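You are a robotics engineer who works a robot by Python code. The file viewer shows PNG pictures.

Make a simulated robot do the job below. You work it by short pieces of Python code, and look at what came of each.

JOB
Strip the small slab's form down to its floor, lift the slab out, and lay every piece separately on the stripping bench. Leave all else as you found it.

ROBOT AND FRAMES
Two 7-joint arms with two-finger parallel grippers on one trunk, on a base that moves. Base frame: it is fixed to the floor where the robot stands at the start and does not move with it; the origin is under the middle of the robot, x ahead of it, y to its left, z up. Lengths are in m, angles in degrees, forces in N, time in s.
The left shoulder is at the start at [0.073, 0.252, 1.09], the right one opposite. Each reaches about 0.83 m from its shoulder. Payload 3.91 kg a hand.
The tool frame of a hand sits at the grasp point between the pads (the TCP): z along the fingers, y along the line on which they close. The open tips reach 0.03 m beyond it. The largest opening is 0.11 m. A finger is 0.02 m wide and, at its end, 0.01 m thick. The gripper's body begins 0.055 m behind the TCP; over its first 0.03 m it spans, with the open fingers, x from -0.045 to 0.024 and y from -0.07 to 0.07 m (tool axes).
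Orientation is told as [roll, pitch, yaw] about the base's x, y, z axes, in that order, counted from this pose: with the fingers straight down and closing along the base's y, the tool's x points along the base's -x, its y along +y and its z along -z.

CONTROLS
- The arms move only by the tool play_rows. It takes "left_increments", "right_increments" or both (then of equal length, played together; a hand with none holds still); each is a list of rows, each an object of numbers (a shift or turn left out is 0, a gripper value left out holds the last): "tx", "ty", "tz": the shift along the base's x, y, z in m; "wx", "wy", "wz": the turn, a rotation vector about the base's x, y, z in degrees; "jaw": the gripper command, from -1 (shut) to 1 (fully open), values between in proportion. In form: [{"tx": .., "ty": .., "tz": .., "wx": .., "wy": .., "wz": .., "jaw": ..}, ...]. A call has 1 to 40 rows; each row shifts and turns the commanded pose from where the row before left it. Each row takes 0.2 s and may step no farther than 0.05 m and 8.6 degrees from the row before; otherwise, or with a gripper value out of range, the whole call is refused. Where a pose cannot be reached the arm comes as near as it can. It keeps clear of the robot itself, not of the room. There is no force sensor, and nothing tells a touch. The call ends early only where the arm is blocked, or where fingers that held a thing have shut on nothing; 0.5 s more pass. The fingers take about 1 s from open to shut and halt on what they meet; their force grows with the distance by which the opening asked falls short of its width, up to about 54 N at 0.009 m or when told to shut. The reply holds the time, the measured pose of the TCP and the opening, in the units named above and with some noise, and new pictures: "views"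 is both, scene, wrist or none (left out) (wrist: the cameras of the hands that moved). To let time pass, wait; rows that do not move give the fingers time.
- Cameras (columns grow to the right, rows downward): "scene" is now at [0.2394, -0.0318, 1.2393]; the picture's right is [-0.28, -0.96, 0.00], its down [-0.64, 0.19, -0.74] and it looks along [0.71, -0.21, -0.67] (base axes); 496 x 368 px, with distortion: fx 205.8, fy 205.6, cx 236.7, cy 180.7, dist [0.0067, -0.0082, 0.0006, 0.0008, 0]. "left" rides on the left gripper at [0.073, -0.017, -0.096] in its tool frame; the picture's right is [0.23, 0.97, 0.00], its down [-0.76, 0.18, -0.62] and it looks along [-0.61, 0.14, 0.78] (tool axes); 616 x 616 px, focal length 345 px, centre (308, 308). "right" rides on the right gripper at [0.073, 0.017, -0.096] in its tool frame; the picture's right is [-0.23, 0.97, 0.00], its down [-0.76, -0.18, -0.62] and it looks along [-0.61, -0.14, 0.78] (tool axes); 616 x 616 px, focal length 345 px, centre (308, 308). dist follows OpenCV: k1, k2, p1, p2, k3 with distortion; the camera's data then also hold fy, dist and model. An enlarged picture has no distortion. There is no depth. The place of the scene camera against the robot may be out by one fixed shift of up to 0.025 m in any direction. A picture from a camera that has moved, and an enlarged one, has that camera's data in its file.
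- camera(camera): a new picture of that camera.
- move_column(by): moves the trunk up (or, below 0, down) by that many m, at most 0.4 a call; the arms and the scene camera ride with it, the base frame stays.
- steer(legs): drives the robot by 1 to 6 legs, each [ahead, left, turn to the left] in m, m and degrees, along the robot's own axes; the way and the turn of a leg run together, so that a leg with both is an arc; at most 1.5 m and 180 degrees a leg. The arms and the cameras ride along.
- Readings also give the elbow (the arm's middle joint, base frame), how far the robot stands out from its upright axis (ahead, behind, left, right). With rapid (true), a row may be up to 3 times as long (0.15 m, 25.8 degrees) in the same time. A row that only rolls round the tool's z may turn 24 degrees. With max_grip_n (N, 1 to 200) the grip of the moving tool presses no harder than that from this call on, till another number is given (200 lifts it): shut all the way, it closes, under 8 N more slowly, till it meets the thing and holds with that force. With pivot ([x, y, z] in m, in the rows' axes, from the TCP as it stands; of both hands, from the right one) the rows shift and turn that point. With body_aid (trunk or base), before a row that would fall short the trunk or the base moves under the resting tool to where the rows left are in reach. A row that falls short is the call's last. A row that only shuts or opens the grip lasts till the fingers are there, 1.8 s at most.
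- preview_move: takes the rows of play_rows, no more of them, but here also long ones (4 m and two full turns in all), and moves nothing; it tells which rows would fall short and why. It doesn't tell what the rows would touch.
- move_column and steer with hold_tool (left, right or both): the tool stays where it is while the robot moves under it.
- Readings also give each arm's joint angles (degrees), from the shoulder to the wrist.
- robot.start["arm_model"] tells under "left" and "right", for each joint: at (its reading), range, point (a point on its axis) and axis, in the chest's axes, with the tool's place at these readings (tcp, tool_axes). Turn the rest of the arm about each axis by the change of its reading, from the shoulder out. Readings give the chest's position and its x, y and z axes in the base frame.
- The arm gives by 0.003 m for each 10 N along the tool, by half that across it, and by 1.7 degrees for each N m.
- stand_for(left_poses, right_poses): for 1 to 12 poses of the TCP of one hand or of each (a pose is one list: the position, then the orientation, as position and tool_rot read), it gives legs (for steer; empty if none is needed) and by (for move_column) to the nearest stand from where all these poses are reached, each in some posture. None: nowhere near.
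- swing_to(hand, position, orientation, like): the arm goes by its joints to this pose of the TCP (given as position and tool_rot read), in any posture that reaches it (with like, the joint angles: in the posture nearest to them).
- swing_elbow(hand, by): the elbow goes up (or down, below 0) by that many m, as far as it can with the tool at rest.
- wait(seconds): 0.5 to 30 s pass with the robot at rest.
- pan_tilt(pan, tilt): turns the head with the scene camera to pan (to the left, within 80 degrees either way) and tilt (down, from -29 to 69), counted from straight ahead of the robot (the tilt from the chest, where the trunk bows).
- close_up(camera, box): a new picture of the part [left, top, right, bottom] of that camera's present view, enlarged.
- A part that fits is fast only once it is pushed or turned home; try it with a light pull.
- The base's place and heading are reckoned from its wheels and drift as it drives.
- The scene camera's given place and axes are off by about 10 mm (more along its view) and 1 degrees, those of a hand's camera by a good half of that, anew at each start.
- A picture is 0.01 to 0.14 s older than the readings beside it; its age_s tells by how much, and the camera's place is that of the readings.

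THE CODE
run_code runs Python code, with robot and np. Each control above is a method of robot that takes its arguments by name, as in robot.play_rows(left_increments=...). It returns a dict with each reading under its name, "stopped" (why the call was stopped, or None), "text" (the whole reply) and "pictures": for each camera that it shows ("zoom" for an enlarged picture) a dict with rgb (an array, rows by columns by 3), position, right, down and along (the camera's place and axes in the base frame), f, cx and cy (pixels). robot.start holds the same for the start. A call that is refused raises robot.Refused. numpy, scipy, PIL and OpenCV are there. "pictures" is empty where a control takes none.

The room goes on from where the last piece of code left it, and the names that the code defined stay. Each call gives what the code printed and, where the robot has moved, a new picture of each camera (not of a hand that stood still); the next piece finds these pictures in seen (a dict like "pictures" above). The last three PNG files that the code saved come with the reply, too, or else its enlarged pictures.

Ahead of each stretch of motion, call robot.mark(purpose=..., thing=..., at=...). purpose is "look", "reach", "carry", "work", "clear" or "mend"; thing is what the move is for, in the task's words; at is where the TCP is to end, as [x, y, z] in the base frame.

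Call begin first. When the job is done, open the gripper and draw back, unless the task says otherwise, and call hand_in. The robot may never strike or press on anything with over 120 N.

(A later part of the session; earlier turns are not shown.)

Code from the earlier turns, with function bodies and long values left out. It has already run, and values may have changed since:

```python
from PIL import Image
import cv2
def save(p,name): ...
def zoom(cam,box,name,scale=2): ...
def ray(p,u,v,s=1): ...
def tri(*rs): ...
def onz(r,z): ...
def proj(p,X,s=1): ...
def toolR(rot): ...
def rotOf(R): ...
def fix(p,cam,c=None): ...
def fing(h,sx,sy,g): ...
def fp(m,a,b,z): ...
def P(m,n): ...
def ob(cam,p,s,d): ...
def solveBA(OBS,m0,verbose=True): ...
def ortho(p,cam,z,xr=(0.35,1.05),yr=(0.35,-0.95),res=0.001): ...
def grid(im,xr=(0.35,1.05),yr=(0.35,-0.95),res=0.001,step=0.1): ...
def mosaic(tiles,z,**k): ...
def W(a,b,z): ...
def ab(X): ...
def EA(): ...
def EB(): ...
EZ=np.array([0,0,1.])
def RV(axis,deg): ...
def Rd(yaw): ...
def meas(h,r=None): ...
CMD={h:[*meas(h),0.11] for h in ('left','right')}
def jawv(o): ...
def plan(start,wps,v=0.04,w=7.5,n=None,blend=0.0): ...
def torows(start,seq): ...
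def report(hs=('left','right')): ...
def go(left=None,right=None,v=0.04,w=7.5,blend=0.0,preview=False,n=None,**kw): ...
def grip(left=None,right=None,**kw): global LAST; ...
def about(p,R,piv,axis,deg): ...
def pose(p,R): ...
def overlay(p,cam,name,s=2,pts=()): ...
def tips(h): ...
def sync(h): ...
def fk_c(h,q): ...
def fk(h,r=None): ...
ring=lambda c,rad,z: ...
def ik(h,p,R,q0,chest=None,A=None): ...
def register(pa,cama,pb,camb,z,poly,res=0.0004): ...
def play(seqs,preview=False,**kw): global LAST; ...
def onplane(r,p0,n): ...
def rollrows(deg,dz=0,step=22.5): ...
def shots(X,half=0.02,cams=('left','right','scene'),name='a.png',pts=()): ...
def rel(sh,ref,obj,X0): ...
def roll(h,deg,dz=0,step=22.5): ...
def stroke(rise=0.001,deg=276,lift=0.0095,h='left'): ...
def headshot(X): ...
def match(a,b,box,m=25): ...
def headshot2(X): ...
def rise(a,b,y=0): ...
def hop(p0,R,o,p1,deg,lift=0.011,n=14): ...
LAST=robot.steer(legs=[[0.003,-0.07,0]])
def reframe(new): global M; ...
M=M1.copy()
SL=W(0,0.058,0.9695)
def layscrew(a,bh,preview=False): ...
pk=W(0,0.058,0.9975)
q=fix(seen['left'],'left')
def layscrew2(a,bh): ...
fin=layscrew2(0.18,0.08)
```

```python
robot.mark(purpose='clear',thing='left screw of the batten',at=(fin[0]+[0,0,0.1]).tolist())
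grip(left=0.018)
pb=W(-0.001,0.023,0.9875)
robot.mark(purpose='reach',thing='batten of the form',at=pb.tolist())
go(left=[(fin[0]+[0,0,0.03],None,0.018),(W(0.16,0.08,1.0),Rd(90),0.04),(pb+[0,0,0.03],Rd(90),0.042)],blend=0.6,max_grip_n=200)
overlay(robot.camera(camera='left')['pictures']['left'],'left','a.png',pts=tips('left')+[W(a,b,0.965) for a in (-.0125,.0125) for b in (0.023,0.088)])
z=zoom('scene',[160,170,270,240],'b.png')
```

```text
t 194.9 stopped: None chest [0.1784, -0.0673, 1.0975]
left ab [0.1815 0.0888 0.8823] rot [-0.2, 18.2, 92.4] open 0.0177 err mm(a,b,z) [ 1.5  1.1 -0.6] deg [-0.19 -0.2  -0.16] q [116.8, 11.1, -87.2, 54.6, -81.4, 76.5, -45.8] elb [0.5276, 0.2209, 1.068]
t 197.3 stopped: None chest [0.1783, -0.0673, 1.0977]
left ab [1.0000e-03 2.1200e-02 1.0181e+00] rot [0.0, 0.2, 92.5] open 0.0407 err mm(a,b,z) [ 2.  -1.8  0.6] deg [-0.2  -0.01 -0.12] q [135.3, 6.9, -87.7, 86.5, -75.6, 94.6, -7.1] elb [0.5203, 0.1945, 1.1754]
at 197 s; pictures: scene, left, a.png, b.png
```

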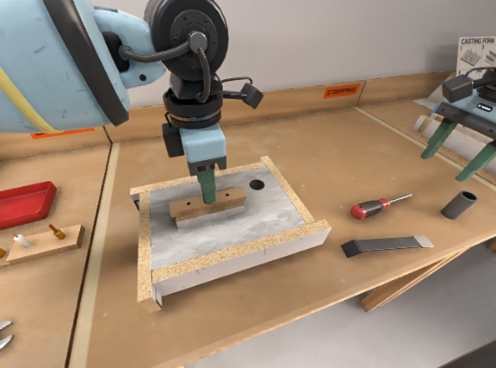

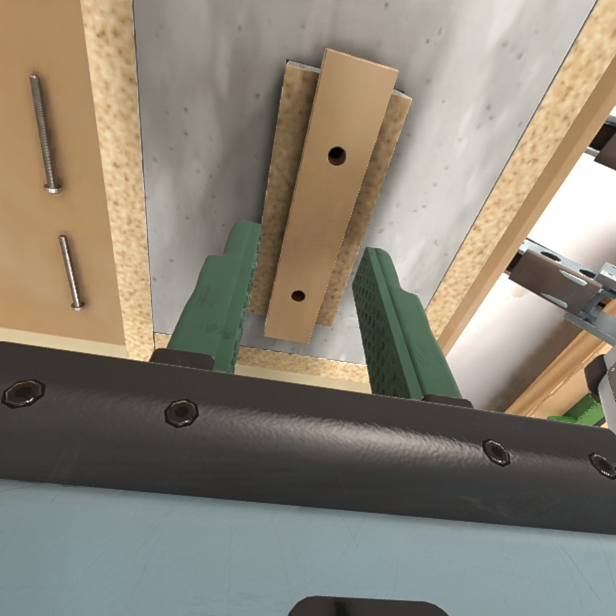

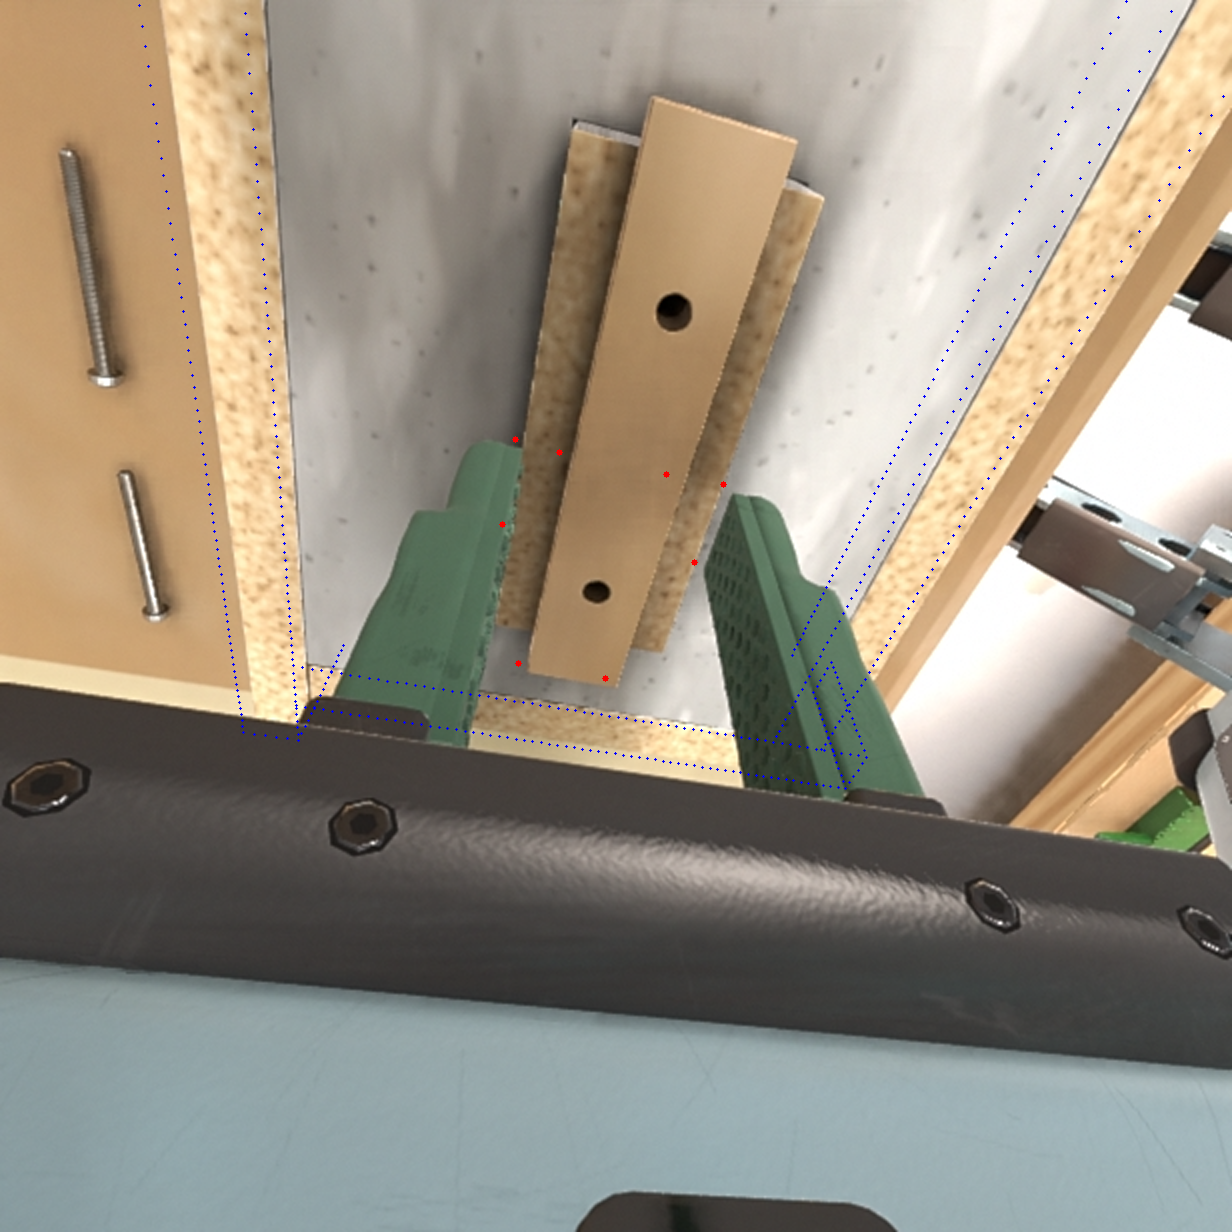

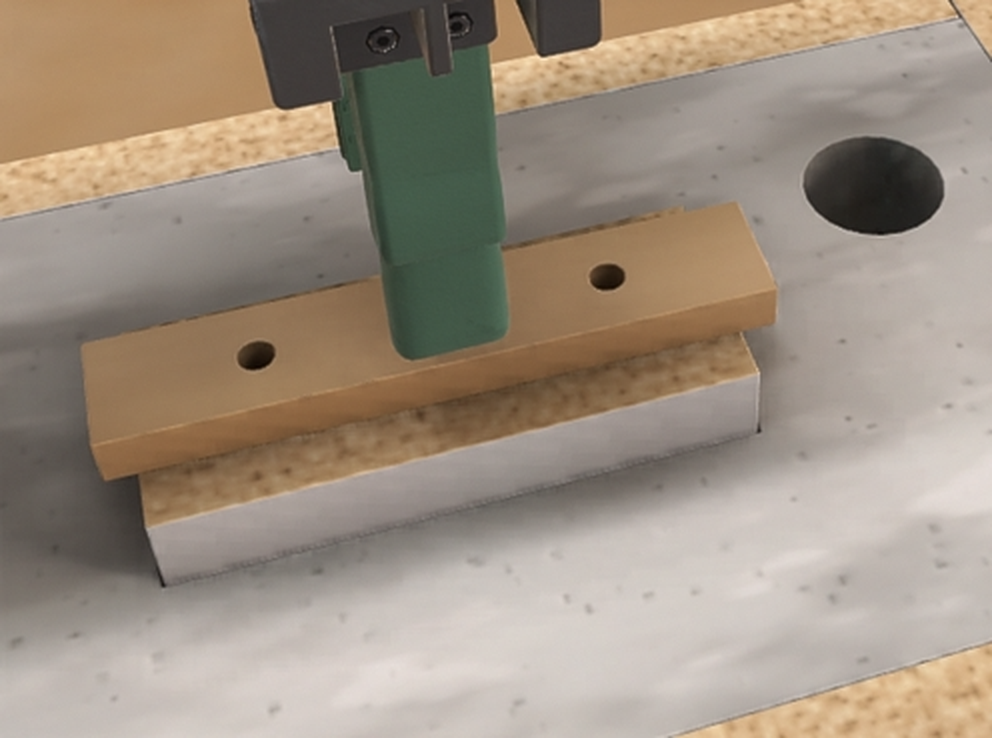

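```python
pb=W(-0.004,0.024,0.987)
go(left=[(pb,)],v=0.025)
grip(left=0)
qb=W(-0.160,0.182,0.882)
robot.mark(purpose='carry',thing='batten of the form',at=qb.tolist())
go(left=[(pb+[0,0,0.025],),(W(-0.15,0.172,0.995),),(qb+[0,0,0.06],),(qb+[0,0,0.02],)],blend=0.5,v=0.035)
overlay(robot.camera(camera='left')['pictures']['left'],'left','a.png',pts=tips('left'))
```

```text
t 198.4 stopped: None chest [0.1783, -0.0673, 1.0978]
left ab [-0.0023  0.0234  0.9875] rot [0.0, 0.3, 92.5] open 0.0409 err mm(a,b,z) [ 1.7 -0.6  0.5] deg [-0.3  -0.01 -0.12] q [132.7, 7.6, -89.4, 89.1, -78.0, 92.0, -5.7] elb [0.5245, 0.2009, 1.1595]
t 199.0 stopped: None chest [0.1781, -0.0672, 1.0977]
left ab [-0.0028  0.0233  0.9876] rot [0.0, 0.3, 92.5] open 0.0247 err mm(a,b,z) [ 1.2 -0.7  0.6] deg [-0.3  -0.01 -0.12] q [132.7, 7.6, -89.4, 89.2, -78.0, 92.0, -5.7] elb [0.5245, 0.2009, 1.1595]
t 201.8 stopped: None chest [0.1792, -0.0677, 1.0987]
left ab [-0.1582  0.1829  0.9007] rot [0.1, 0.3, 92.5] open 0.0247 err mm(a,b,z) [ 1.8  0.9 -1.3] deg [-0.3   0.09 -0.12] q [126.4, 35.8, -95.2, 141.1, -88.4, 84.9, 17.5] elb [0.4813, 0.3531, 1.1156]
at 202 s; pictures: scene, left, a.png
```

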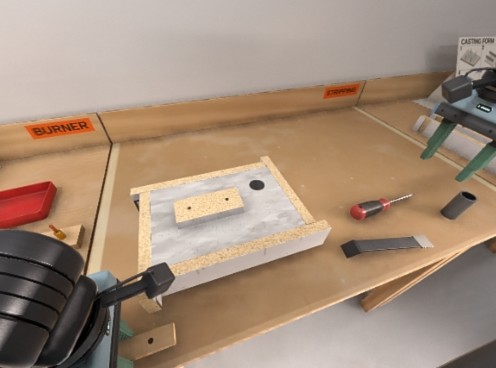

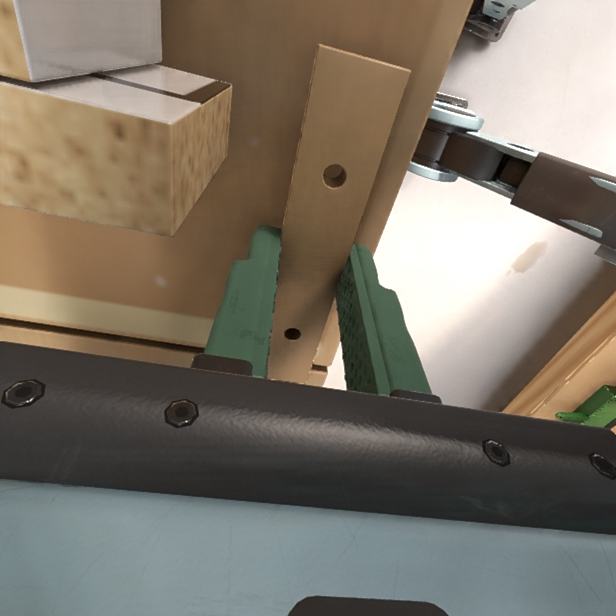

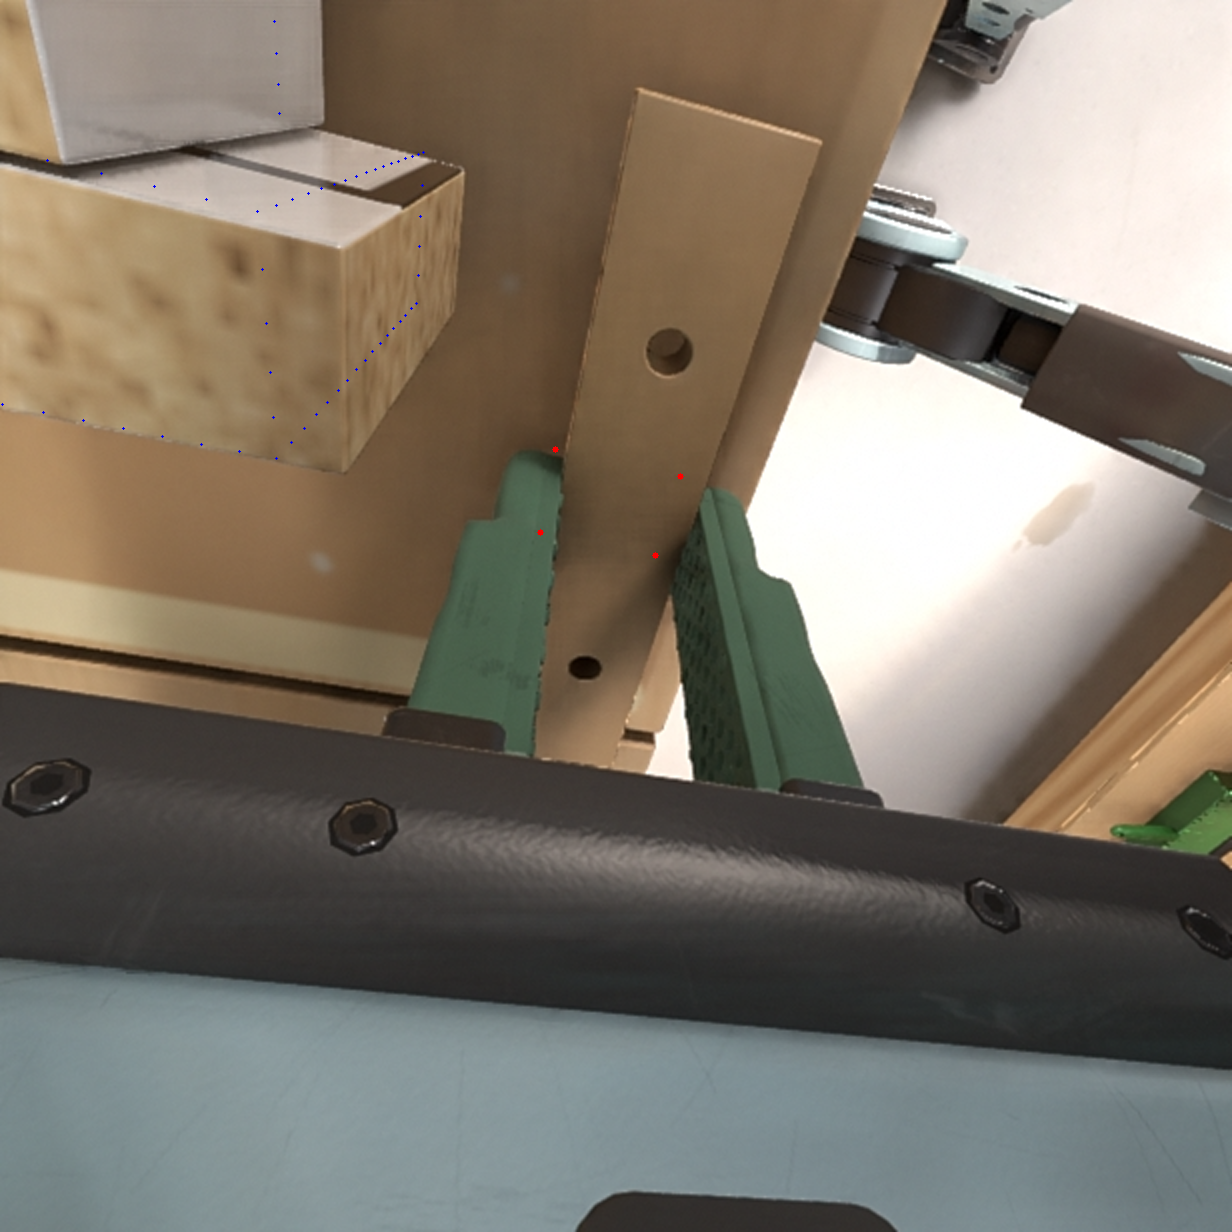

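```python
lC=seen['left']
go(left=[(qb+[0,0,0.001],)],v=0.015)
robot.mark(purpose='clear',thing='batten of the form',at=W(-0.12,0.2,1.0).tolist())
grip(left=0.042)
go(left=[(qb+[0,0,0.05],),(W(-0.135,0.22,0.99),Rd(60))],blend=0.5)
print(ik('right',*meas('right'),np.array([150,82,-98,110,-80,108,-64.])))
qn=np.array([130,30,-90,100,-85,95,-20.])
print(ik('right',W(0,0.023,0.973),Rd(-90),qn), ik('right',W(-0.1,-0.63,0.92),Rd(-180),qn))
```

```text
t 202.9 stopped: None chest [0.1791, -0.0677, 1.0992]
left ab [-0.1602  0.1812  0.8829] rot [0.0, 0.4, 92.5] open 0.0247 err mm(a,b,z) [-0.2 -0.8 -0.1] deg [-0.4  -0.02 -0.12] q [125.0, 35.2, -98.3, 140.9, -92.1, 83.3, 18.0] elb [0.4855, 0.3504, 1.1077]
t 203.5 stopped: None chest [0.1788, -0.0668, 1.0998]
left ab [-0.1603  0.1813  0.883 ] rot [0.0, 0.4, 92.5] open 0.0419 err mm(a,b,z) [-0.3 -0.7  0. ] deg [-0.4  -0.02 -0.12] q [125.0, 35.2, -98.2, 140.9, -92.2, 83.3, 18.0] elb [0.4855, 0.3504, 1.1077]
t 205.6 stopped: None chest [0.1789, -0.0668, 1.0993]
left ab [-0.135   0.2189  0.9889] rot [-0.1, 0.3, 62.4] open 0.0419 err mm(a,b,z) [-0.  -1.1 -1.1] deg [-0.31  0.05 -0.22] q [133.8, 44.5, -83.9, 137.2, -72.0, 93.0, -23.9] elb [0.4459, 0.395, 1.1536]
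(array([150.,  83., -98., 110., -79., 108., -63.]), np.float64(0.0), array([ 0.261, -0.645,  1.12 ]))
(array([129.,  19., -88.,  99., -81.,  93., -12.]), np.float64(0.0), array([ 0.517, -0.398,  1.14 ])) (array([127.,  88., -93.,  73., -91.,  93., -18.]), np.float64(0.0), array([ 0.239, -0.65 ,  1.092]))
at 206 s; pictures: scene, left
```

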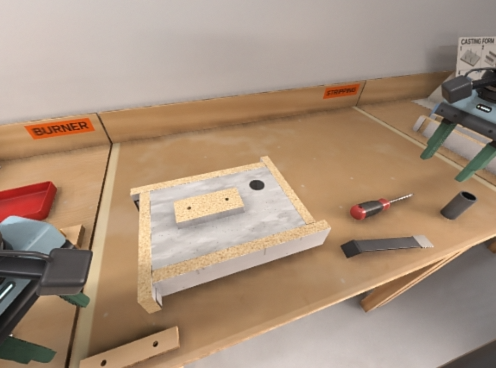

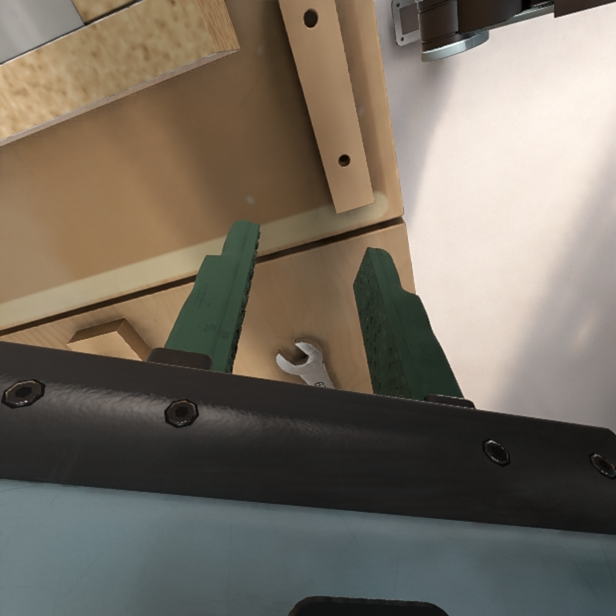

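```python
qa=np.array(LAST['right_joint angles']); A=np.array(LAST['chest axes']).T; c0=np.array(LAST['chest position'])
for X in ([0.53,-0.53,1.03],[0.55,-0.47,1.04],[0.56,-0.40,1.04],[0.58,-0.25,1.04],[0.597,-0.10,1.03]):
    qb_=ik('right',np.array(X),Rd(-90),np.array([140,60,-92,110,-80,100,-50.]))[0]
    tr=np.array([A@fk_c('right',qa+(qb_-qa)*t)[0]+c0 for t in np.linspace(0,1,11)])
    print(X,qb_,tr.min(0).round(3),tr.max(0).round(3))
```

```text
[0.53, -0.53, 1.03] [142.  83. -91. 110. -80. 109. -63.] [ 0.503 -0.565  1.009] [ 0.529 -0.529  1.033]
[0.55, -0.47, 1.04] [143.  75. -91. 112. -76. 107. -53.] [ 0.505 -0.554  1.001] [ 0.547 -0.47   1.038]
[0.56, -0.4, 1.04] [142.  66. -91. 114. -74. 104. -42.] [ 0.504 -0.55   0.987] [ 0.56  -0.403  1.037]
[0.58, -0.25, 1.04] [141.  43. -91. 111. -71.  97. -24.] [ 0.505 -0.552  0.959] [ 0.578 -0.251  1.036]
[0.597, -0.1, 1.03] [139.  18. -91.  96. -72.  93. -15.] [ 0.504 -0.565  0.924] [ 0.613 -0.099  1.031]
at 206 s; pictures: none, as the robot has not moved
```

```python
pB=W(-0.001,0.023,0.973)
robot.mark(purpose='reach',thing='block core of the form',at=pB.tolist())
LAST=robot.swing_to(hand='right',position=[0.555,-0.43,1.04],orientation=[0,0,float(np.degrees(M[2])-90)],like=[142,70,-91,113,-75,105,-47])
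sync('right'); report(('right',))
assert LAST['right_joint angles'][1]<90
go(right=[(pB+[0,0,0.035],Rd(-90),0.072)],v=0.042)
r6=robot.camera(camera='right')['pictures']['right']
overlay(r6,'right','a.png',pts=tips('right')+[W(a,b,0.955) for a in (-.025,.025) for b in (-0.036,0.024,0.084)])
```

```text
t 212.3 stopped: None chest [0.1802, -0.0673, 1.0981]
right ab [-0.0567 -0.303   1.0399] rot [0.0, -0.1, -87.4] open 0.0553 err mm(a,b,z) [0. 0. 0.] deg [0. 0. 0.] q [-40.4, 110.3, 93.2, 113.6, -75.2, 106.6, -46.3] elb [0.3324, -0.6221, 1.1371]
Traceback (most recent call last):
  File "code63", line 6, in <module>
    assert LAST['right_joint angles'][1]<90
           ^^^^^^^^^^^^^^^^^^^^^^^^^^^^^^^^
AssertionError
at 212 s; pictures: scene, right
```

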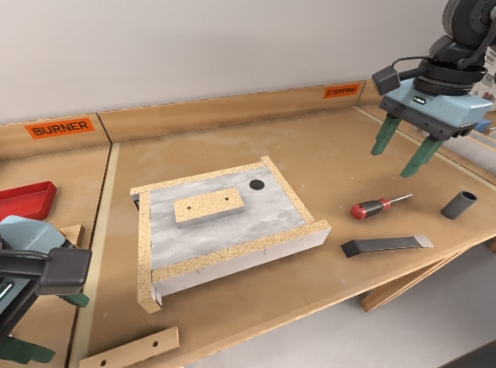

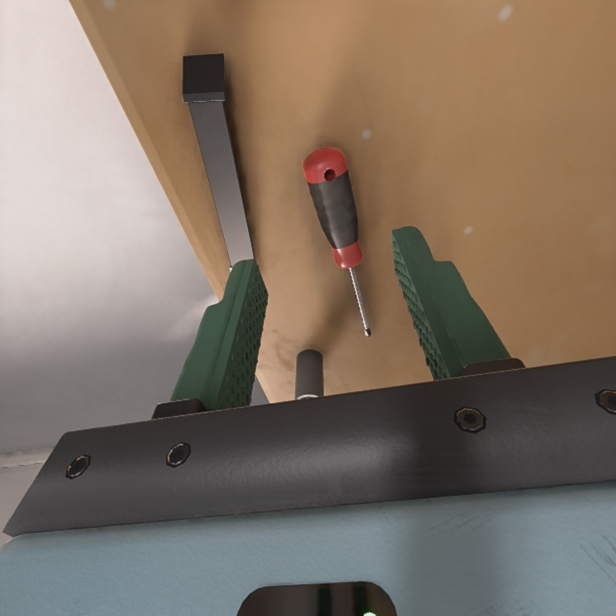

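```python
print(LAST['text'])
```

```text
clock: 212.3
left_position: [0.4535, 0.0883, 0.9889]
left_tool_rot: [-0.1, 0.3, 62.4]
left_opening: 0.0419
left_joint angles: [134.4, 44.5, -84.2, 137.2, -71.8, 92.9, -23.9]
left_elbow: [0.4469, 0.3973, 1.1538]
right_position: [0.5556, -0.4295, 1.0399]
right_tool_rot: [0.0, -0.1, -87.4]
right_opening: 0.0553
right_joint angles: [-40.4, 110.3, 93.2, 113.6, -75.2, 106.6, -46.3]
right_elbow: [0.3324, -0.6221, 1.1371]
trunk travel left (down, up): [-0.352, 0.162]
robot x, y, heading: [0.1241, -0.0647, 0.1]
stands out: [0.488, 0.306, 0.53, 0.622]
chest position: [0.1802, -0.0673, 1.0981]
chest axes: [[0.8608, 0.0012, -0.5089], [-0.0014, 1.0, 0.0], [0.5089, 0.0007, 0.8608]]
head pan, tilt: [-16.0, 42.0]
at 212 s; pictures: none, as the robot has not moved
```

```python
r7=seen['right']
X=np.array([0.59,-0.11,1.07])
like=ik('right',X,Rd(-90),np.array([125,20,-80,95,-80,100,-15.]))[0]; print(like)
try:
    LAST=robot.swing_to(hand='right',position=X.tolist(),orientation=[0,0,float(np.degrees(M[2])-90)],like=like.tolist())
    sync('right'); report(('right',)); print(LAST['text'])
except robot.Refused as e: print('refused',e)
```

```text
[134.  18. -76.  95. -76. 106. -12.]
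t 220.1 stopped: None chest [0.1794, -0.0661, 1.0961]
right ab [-0.0069  0.016   1.0699] rot [-0.1, 0.1, -87.4] open 0.0553 err mm(a,b,z) [0. 0. 0.] deg [0. 0. 0.] q [136.6, 18.6, -80.3, 94.7, -73.0, 103.1, -13.1] elb [0.5078, -0.3969, 1.183]
clock: 220.1
left_position: [0.4533, 0.0884, 0.9893]
left_tool_rot: [-0.1, 0.3, 62.4]
left_opening: 0.0419
left_joint angles: [134.8, 44.5, -84.4, 137.2, -71.6, 92.7, -23.9]
left_elbow: [0.4454, 0.3957, 1.1547]
right_position: [0.5908, -0.1086, 1.0699]
right_tool_rot: [-0.1, 0.1, -87.4]
right_opening: 0.0553
right_joint angles: [136.6, 18.6, -80.3, 94.7, -73.0, 103.1, -13.1]
right_elbow: [0.5078, -0.3969, 1.183]
trunk travel left (down, up): [-0.352, 0.162]
robot x, y, heading: [0.124, -0.0647, 0.1]
stands out: [0.524, 0.306, 0.53, 0.395]
chest position: [0.1794, -0.0661, 1.0961]
chest axes: [[0.8605, 0.0011, -0.5095], [-0.0014, 1.0, -0.0002], [0.5095, 0.0008, 0.8605]]
head pan, tilt: [-16.0, 42.0]
at 220 s; pictures: scene, right
```

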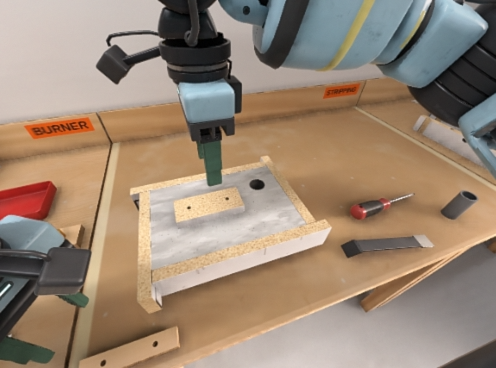

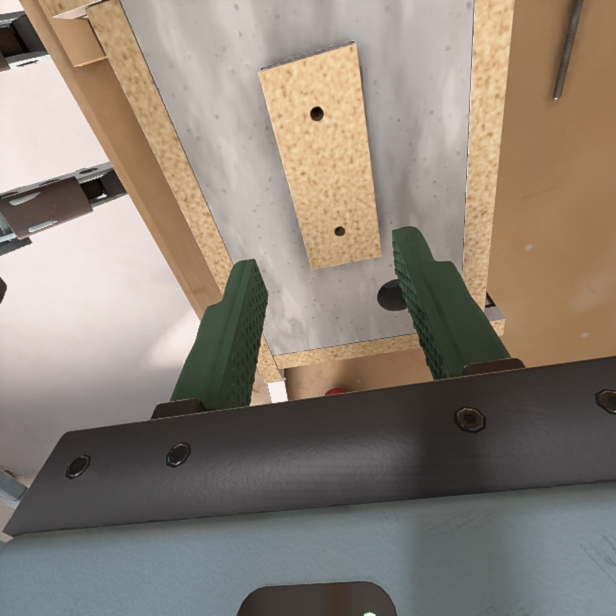

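```python
r8=seen['right']; q=fix(r8,'right')
h1,h2=ab(onz(ray(q,317,114),0.955)),ab(onz(ray(q,340,231),0.955)); print(h1,h2)
cb=(h1+h2)/2; pB=W(cb[0],cb[1],0.9725)
go(right=[(pB+[0,0,0.035],Rd(-90),0.072),(pB,)],v=0.03,blend=0.5)
grip(right=0)
robot.mark(purpose='work',thing='block core of the form',at=(pB+[0,0,0.015]).tolist())
go(right=[(pB+[0,0,0.015],)],n=4)
z=zoom('scene',[160,160,270,240],'a.png')
```

```text
[-7.00e-04  5.69e-02  9.55e-01] [-5.00e-04 -1.25e-02  9.55e-01]
t 221.7 stopped: None chest [0.1784, -0.0669, 1.0979]
right ab [-0.0014  0.0212  0.9733] rot [0.3, -0.3, -87.5] open 0.0724 err mm(a,b,z) [-0.8 -1.   0.8] deg [-0.29 -0.31 -0.12] q [129.5, 19.3, -87.9, 99.6, -81.2, 93.8, -11.7] elb [0.5154, -0.3999, 1.1394]
t 222.8 stopped: None chest [0.1784, -0.0669, 1.0979]
right ab [-0.0019  0.0213  0.9733] rot [0.2, -0.3, -87.4] open 0.0495 err mm(a,b,z) [-1.3 -0.9  0.8] deg [-0.29 -0.21 -0.02] q [129.5, 19.3, -87.8, 99.6, -81.1, 93.8, -11.7] elb [0.5154, -0.3999, 1.1394]
t 224.1 stopped: None chest [0.1788, -0.0669, 1.098]
right ab [-0.0014  0.0199  0.9864] rot [0.2, -0.3, -87.5] open 0.0495 err mm(a,b,z) [-0.8 -2.3 -1.1] deg [-0.29 -0.21 -0.12] q [130.5, 19.1, -86.9, 99.0, -79.9, 95.0, -11.9] elb [0.5182, -0.401, 1.1434]
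at 224 s; pictures: scene, right, a.png
```

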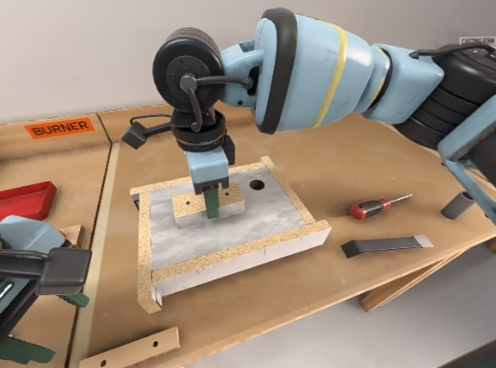

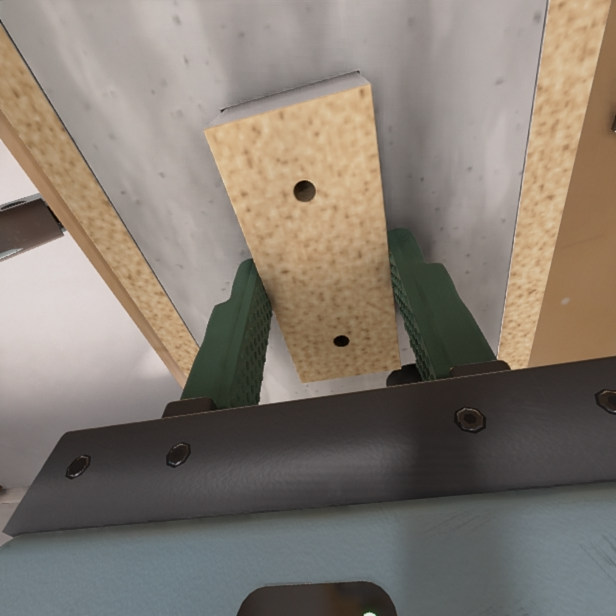

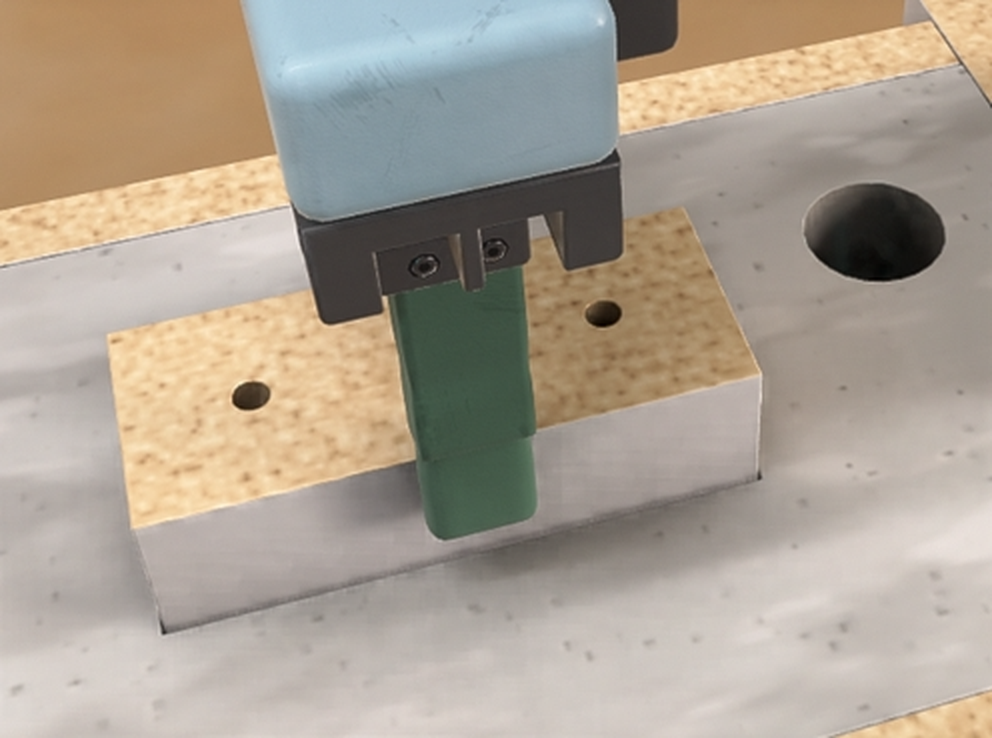

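```python
qB=W(-0.05,-0.625,0.9725-0.0525)
print(ik('right',qB,Rd(-180),np.array(LAST['right_joint angles'])))
robot.mark(purpose='carry',thing='block core of the form',at=qB.tolist())
s=plan(CMD['right'],[(pB+[0,0,0.065],),(W(-0.02,-0.3,1.03),Rd(-135)),(qB+[0,0,0.085],Rd(-180)),(qB+[0,0,0.02],)],blend=0.5,v=0.04)
play({'right':s})
go(right=[(qB,)],v=0.012)
overlay(robot.camera(camera='right')['pictures']['right'],'right','a.png',s=1,pts=tips('right'))
```

```text
(array([126.,  79., -93.,  63., -90.,  93., -18.]), np.float64(0.0), array([ 0.289, -0.64 ,  1.095]))
t 228.9 stopped: None chest [0.1784, -0.067, 1.0978]
right ab [-0.0528 -0.6272  0.9397] rot [-0.2, -0.3, -177.1] open 0.0495 err mm(a,b,z) [-2.8 -2.2 -0.3] deg [0.19 0.31 0.28] q [126.3, 78.8, -89.4, 62.5, -91.9, 96.3, -19.1] elb [0.2922, -0.6388, 1.0997]
t 229.9 stopped: None chest [0.1785, -0.067, 1.0978]
right ab [-0.0527 -0.6275  0.9183] rot [-0.2, -0.3, -177.1] open 0.0495 err mm(a,b,z) [-2.7 -2.5 -1.7] deg [0.19 0.31 0.28] q [123.7, 79.1, -89.9, 63.2, -90.9, 93.5, -18.7] elb [0.2909, -0.6381, 1.0928]
at 230 s; pictures: scene, right, a.png
```

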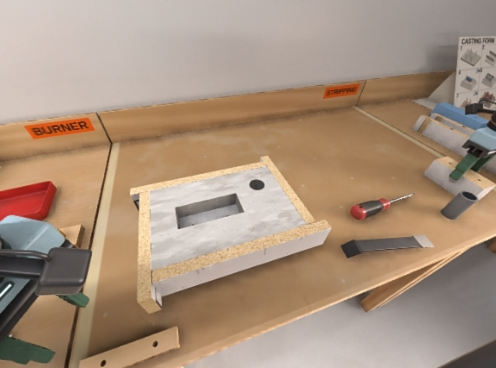

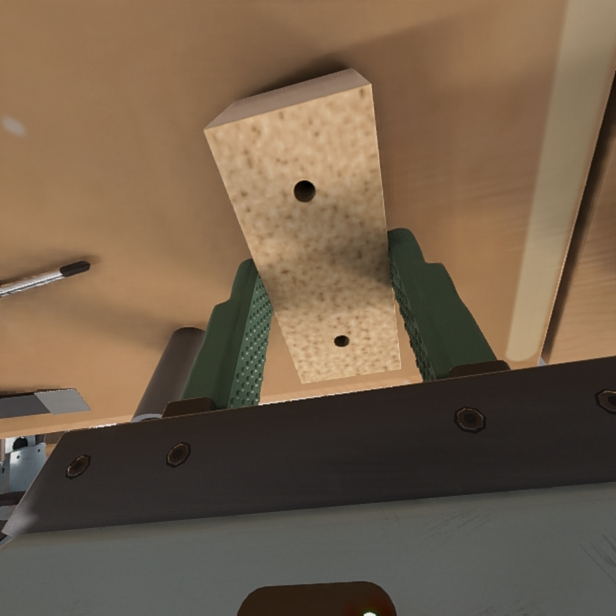

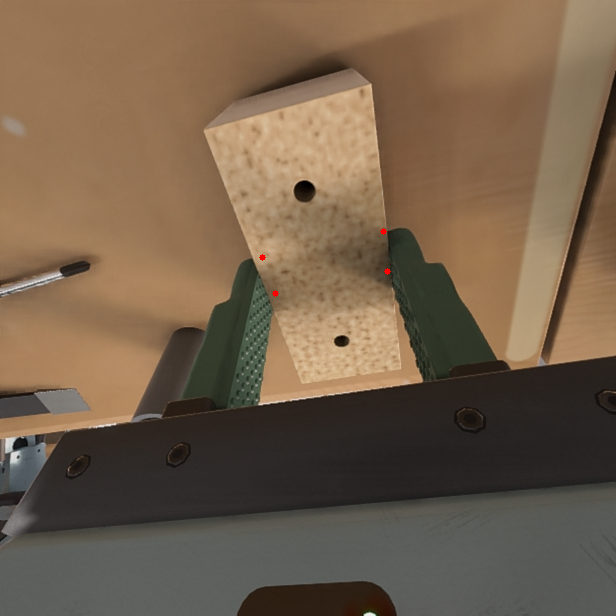

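```python
robot.mark(purpose='clear',thing='block core of the form',at=(qB+[0,0,0.06]).tolist())
grip(right=0.07)
zp=zoom('scene',[335,205,440,285],'a.png')
zq=zoom('scene',[335,228,375,266],'b.png')
Image.fromarray(cv2.resize(r7['rgb'][40:300,150:410],None,fx=4,fy=4,interpolation=cv2.INTER_CUBIC)).save('c.png')
```

```text
t 230.5 stopped: None chest [0.1784, -0.0669, 1.0978]
right ab [-0.0526 -0.6275  0.9183] rot [-0.2, -0.3, -177.1] open 0.0702 err mm(a,b,z) [-2.6 -2.5 -1.7] deg [0.19 0.31 0.28] q [123.7, 79.1, -89.9, 63.1, -90.9, 93.4, -18.7] elb [0.2909, -0.6381, 1.0928]
at 231 s; pictures: scene, right, a.png, b.png, c.png
```

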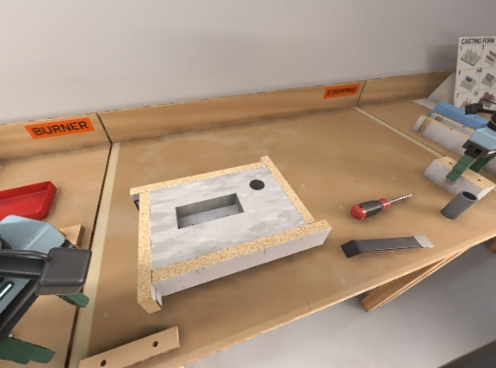

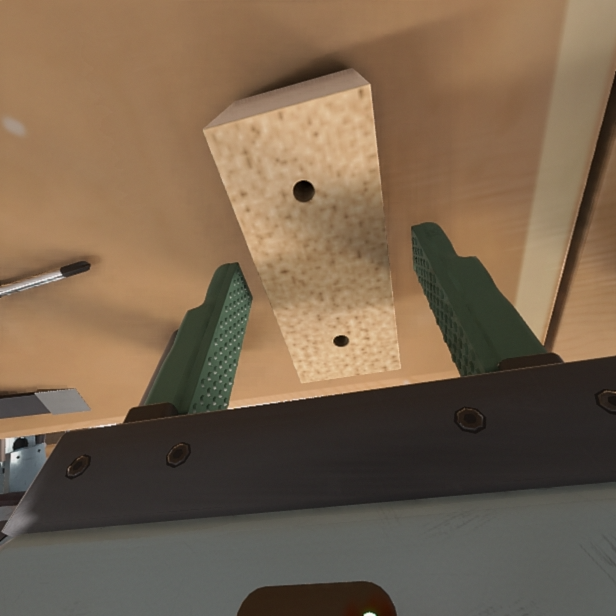

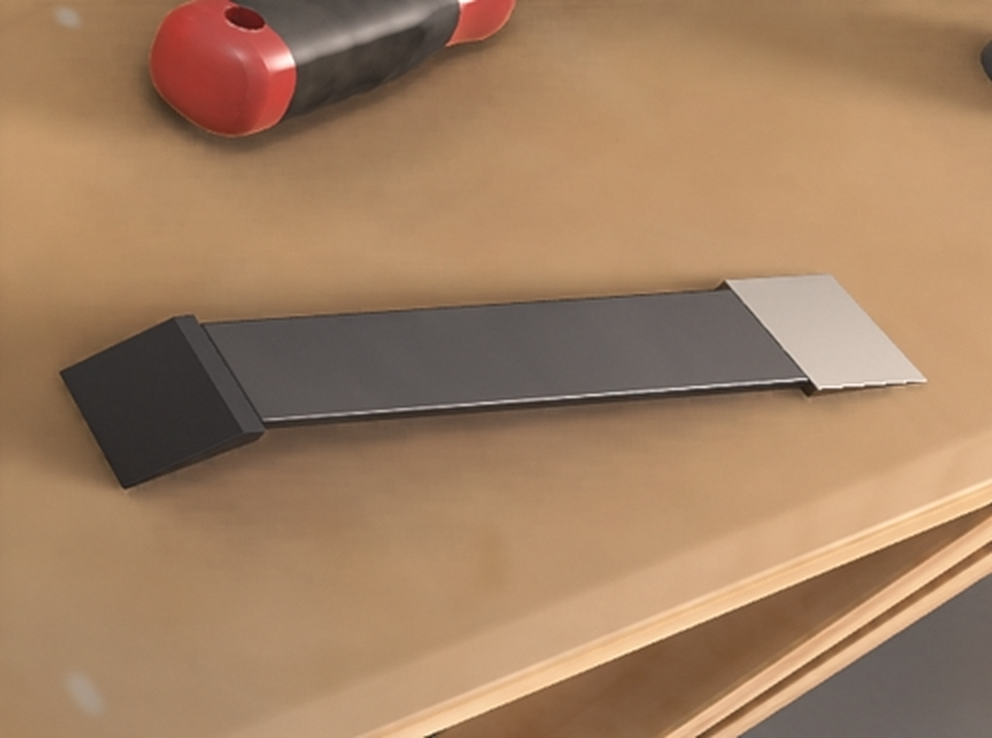

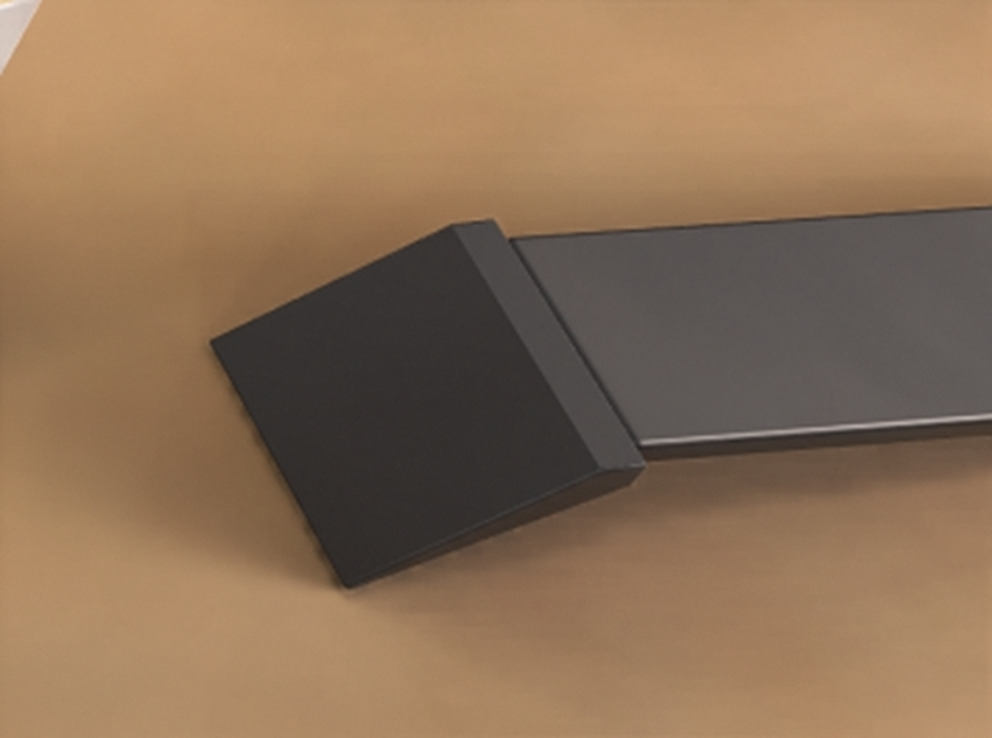

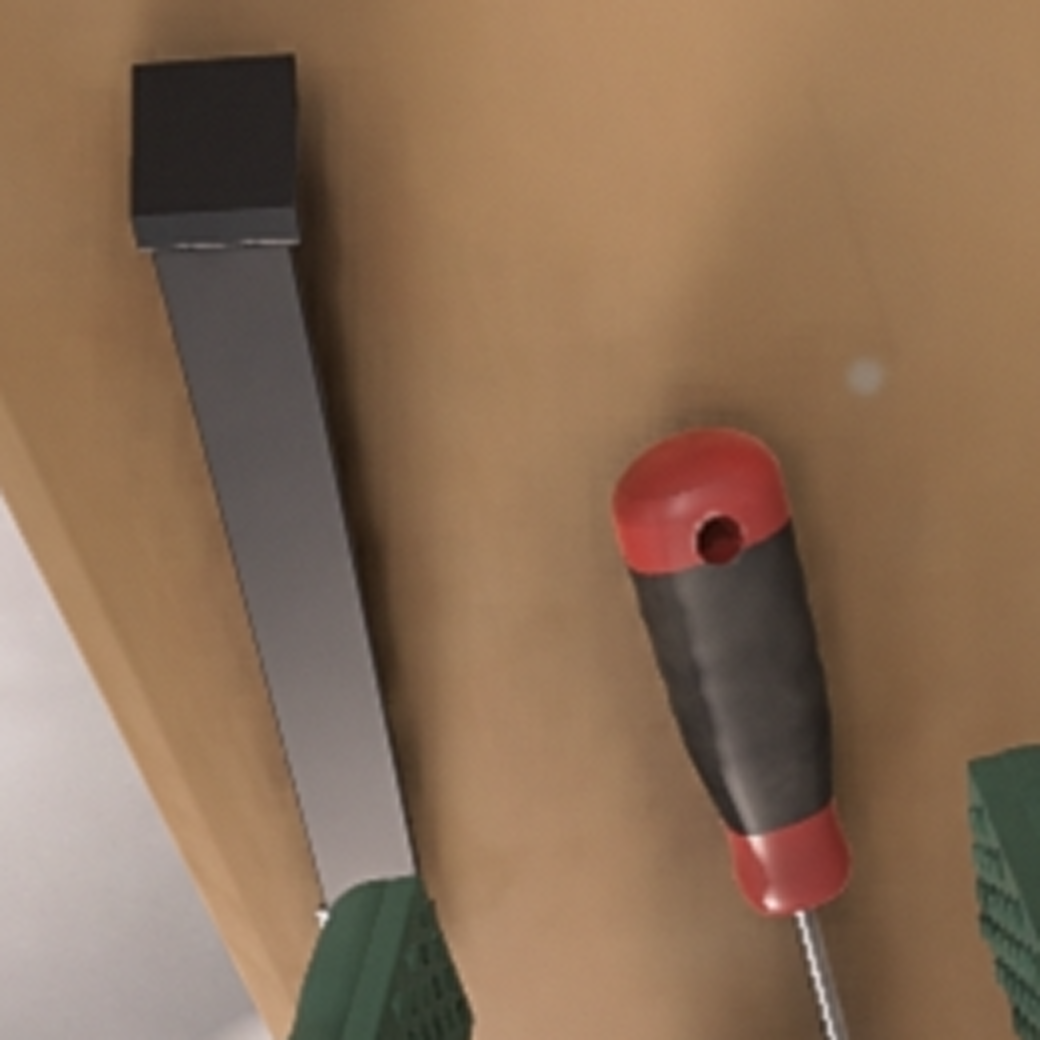

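```python
q7=fix(r7,'right'); qq=fix(zq,'scene'); qp_=fix(zp,'scene')
R7=lambda u,v: ray(q7,u+600,v+160,4)
PB={}
for n,a,b in [('clawN',(133,66),(346,588)),('clawF',(295,54),(210,343)),('heelN',(133,217),(601,469)),('heelF',(296,205),(453,225)),('h2N',(139,247),(645,464)),('h2F',(300,241),(493,219))]:
    X,e=tri(R7(*a),ray(qq,*b,2)); PB[n]=X; print(n,X,ab(X),e)
for n,uv,z in [('tipN',(927,381),0.8505),('tipF',(832,276),0.8505),('bN',(819,388),0.857),('bF',(725,281),0.857),('cN',(124,488),0.8505),('cF',(59,373),0.8505)]:
    PB[n]=onz(ray(qp_,*uv,2),z); print(n,PB[n],ab(PB[n]))
zt=zoom('right',[0,370,110,440],'a.png',1.5)
```

```text
clawN [ 0.4759 -0.3488  0.8483] [-0.1326 -0.2187  0.8483] [0.0002, 0.0002]
clawF [ 0.5033 -0.3523  0.8485] [-0.1054 -0.2235  0.8485] [0.0002, 0.0002]
heelN [ 0.4735 -0.3682  0.8678] [-0.1359 -0.238   0.8678] [0.0001, 0.0001]
heelF [ 0.5007 -0.3716  0.8681] [-0.1089 -0.2426  0.8681] [0.0, 0.0]
h2N [ 0.4727 -0.3725  0.8681] [-0.1369 -0.2422  0.8681] [0.0, 0.0]
h2F [ 0.4999 -0.3764  0.8682] [-0.1099 -0.2474  0.8682] [0.0003, 0.0003]
tipN [ 0.4489 -0.5391  0.8505] [-0.1683 -0.4076  0.8505]
tipF [ 0.4759 -0.5429  0.8505] [-0.1415 -0.4126  0.8505]
bN [ 0.4523 -0.5067  0.857 ] [-0.1634 -0.3754  0.857 ]
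bF [ 0.4793 -0.51    0.857 ] [-0.1366 -0.3799  0.857 ]
cN [ 0.4754 -0.3474  0.8505] [-0.1331 -0.2173  0.8505]
cF [ 0.5027 -0.3507  0.8505] [-0.1059 -0.2218  0.8505]
at 231 s; pictures: a.png
```

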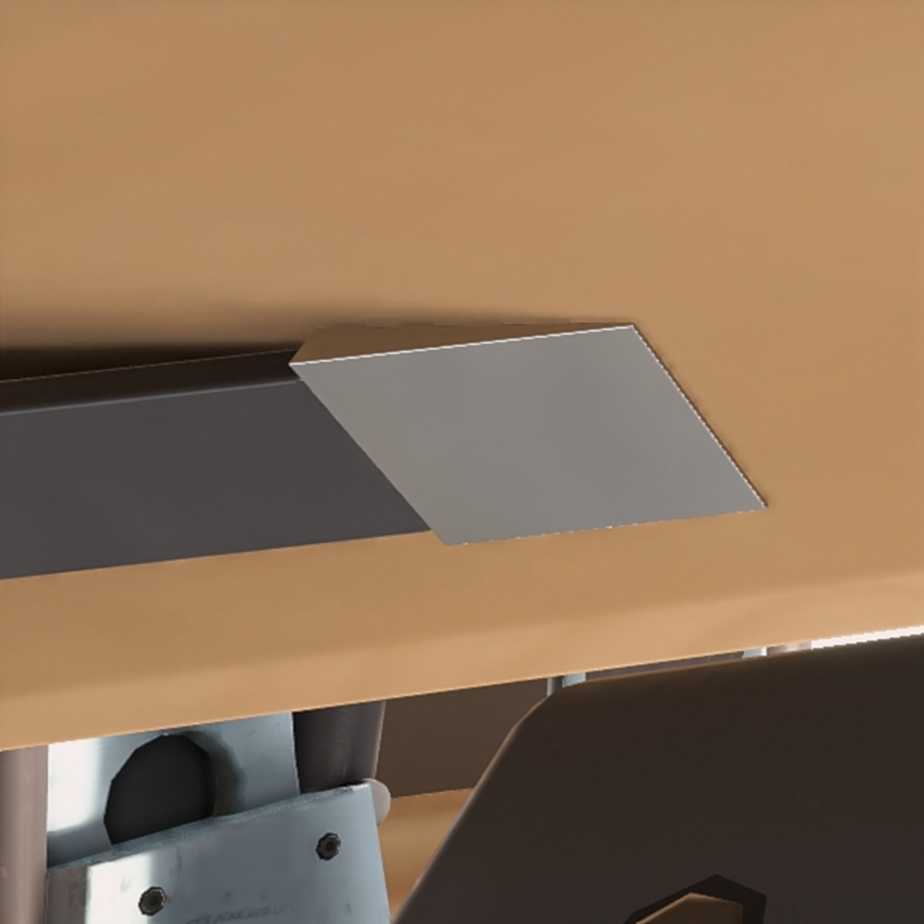

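```python
btip=(PB['tipN']+PB['tipF'])/2; bcl=(PB['cN']+PB['cF'])/2
uh=(btip-bcl); uh[2]=0; uh/=np.linalg.norm(uh); byaw=np.degrees(np.arctan2(uh[0],-uh[1])); print(byaw)
wv=np.cross(EZ,uh)
RG=RV(wv,-15)@toolR([0,0,-90+byaw]); print(RG.round(2))
cpt=btip-0.11*uh; cpt[2]=0.8615
pG=cpt-0.0235*RG[:,2]
ub=uh*np.cos(np.radians(5))-EZ*np.sin(np.radians(5))
TIP=RG.T@(btip+[0,0,0.0005]-pG); UB=RG.T@ub; print(TIP,UB)
def prypose(X,yaw,lev=0):
    ang=np.degrees(np.arctan2(-UB[0],UB[2]))
    R=Rd(yaw)@RV([0,1,0],ang-lev)
    return X-R@TIP,R
qn=np.array([130,40,-90,100,-80,60,-20.])
print('pick',ik('right',pG,RG,qn))
for n,X,yw in [('R',W(0.1,-0.13,0.935),-90),('F',W(0.085,0.145,0.935),-180),('L',W(-0.1,0.13,0.935),-90),('N',W(-0.085,-0.145,0.935),-180),('N2',W(-0.085,-0.145,0.935),0)]:
    p,R=prypose(X,yw); print(n,ab(p),(R@UB).round(2),ik('right',p,R,qn))
robot.mark(purpose='reach',thing='pry bar',at=pG.tolist())
sync('right')
go(right=[(qB+[0,0,0.055],),(W(-0.07,-0.47,0.99),Rd(-140),0.045),(pG+[0,-0.005,0.045],RG,0.045)],blend=0.7)
r9=robot.camera(camera='right')['pictures']['right']
overlay(r9,'right','a.png',pts=tips('right')+[cpt,PB['tipN'],PB['tipF']])
z=zoom('scene',[280,130,450,280],'b.png')
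```

```text
-7.9043155864440795
[[ 0.13  0.99 -0.04]
 [ 0.96 -0.14 -0.26]
 [-0.26 -0.   -0.97]]
[-1.03534241e-01  6.04448358e-18  6.21123161e-02] [-9.39692621e-01 -3.26517903e-17  3.42020143e-01]
pick (array([ 130.,   74., -104.,  136.,  -98.,   98.,  -21.]), np.float64(0.0), array([ 0.313, -0.632,  1.099]))
R [ 0.1    -0.153   1.0535] [-0. -0. -1.] (array([110.,  50., -67.,  78., -35.,  73., -69.]), np.float64(0.0), array([ 0.43 , -0.555,  1.056]))
F [0.062  0.145  1.0535] [-0.  0. -1.] (array([ 133.,   -0.,  -96.,  105., -147.,   98.,  102.]), np.float64(0.0), array([ 0.521, -0.287,  1.159]))
L [-0.1     0.107   1.0535] [-0. -0. -1.] (array([118.,  39., -81., 129., -82.,  27.,  -5.]), np.float64(0.0), array([ 0.473, -0.505,  1.078]))
N [-0.108  -0.145   1.0535] [-0.  0. -1.] (array([ 142.,   45.,  -81.,  144., -102.,  108.,   98.]), np.float64(71.2), array([ 0.431, -0.535,  1.186]))
N2 [-0.062  -0.145   1.0535] [ 0. -0. -1.] (array([ 159.,   19., -147.,   84.,   -9.,  115., -148.]), np.float64(16.5), array([ 0.464, -0.41 ,  1.266]))
t 234.0 stopped: None chest [0.1784, -0.0671, 1.097]
right ab [-0.1334 -0.3009  0.9312] rot [0.3, -14.8, -98.4] open 0.0454 err mm(a,b,z) [0.5 0.1 2. ] deg [ 0.16 -0.32 -0.42] q [130.0, 75.6, -94.2, 136.0, -90.7, 105.5, -22.1] elb [0.3099, -0.6338, 1.1022]
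at 234 s; pictures: scene, right, a.png, b.png
```

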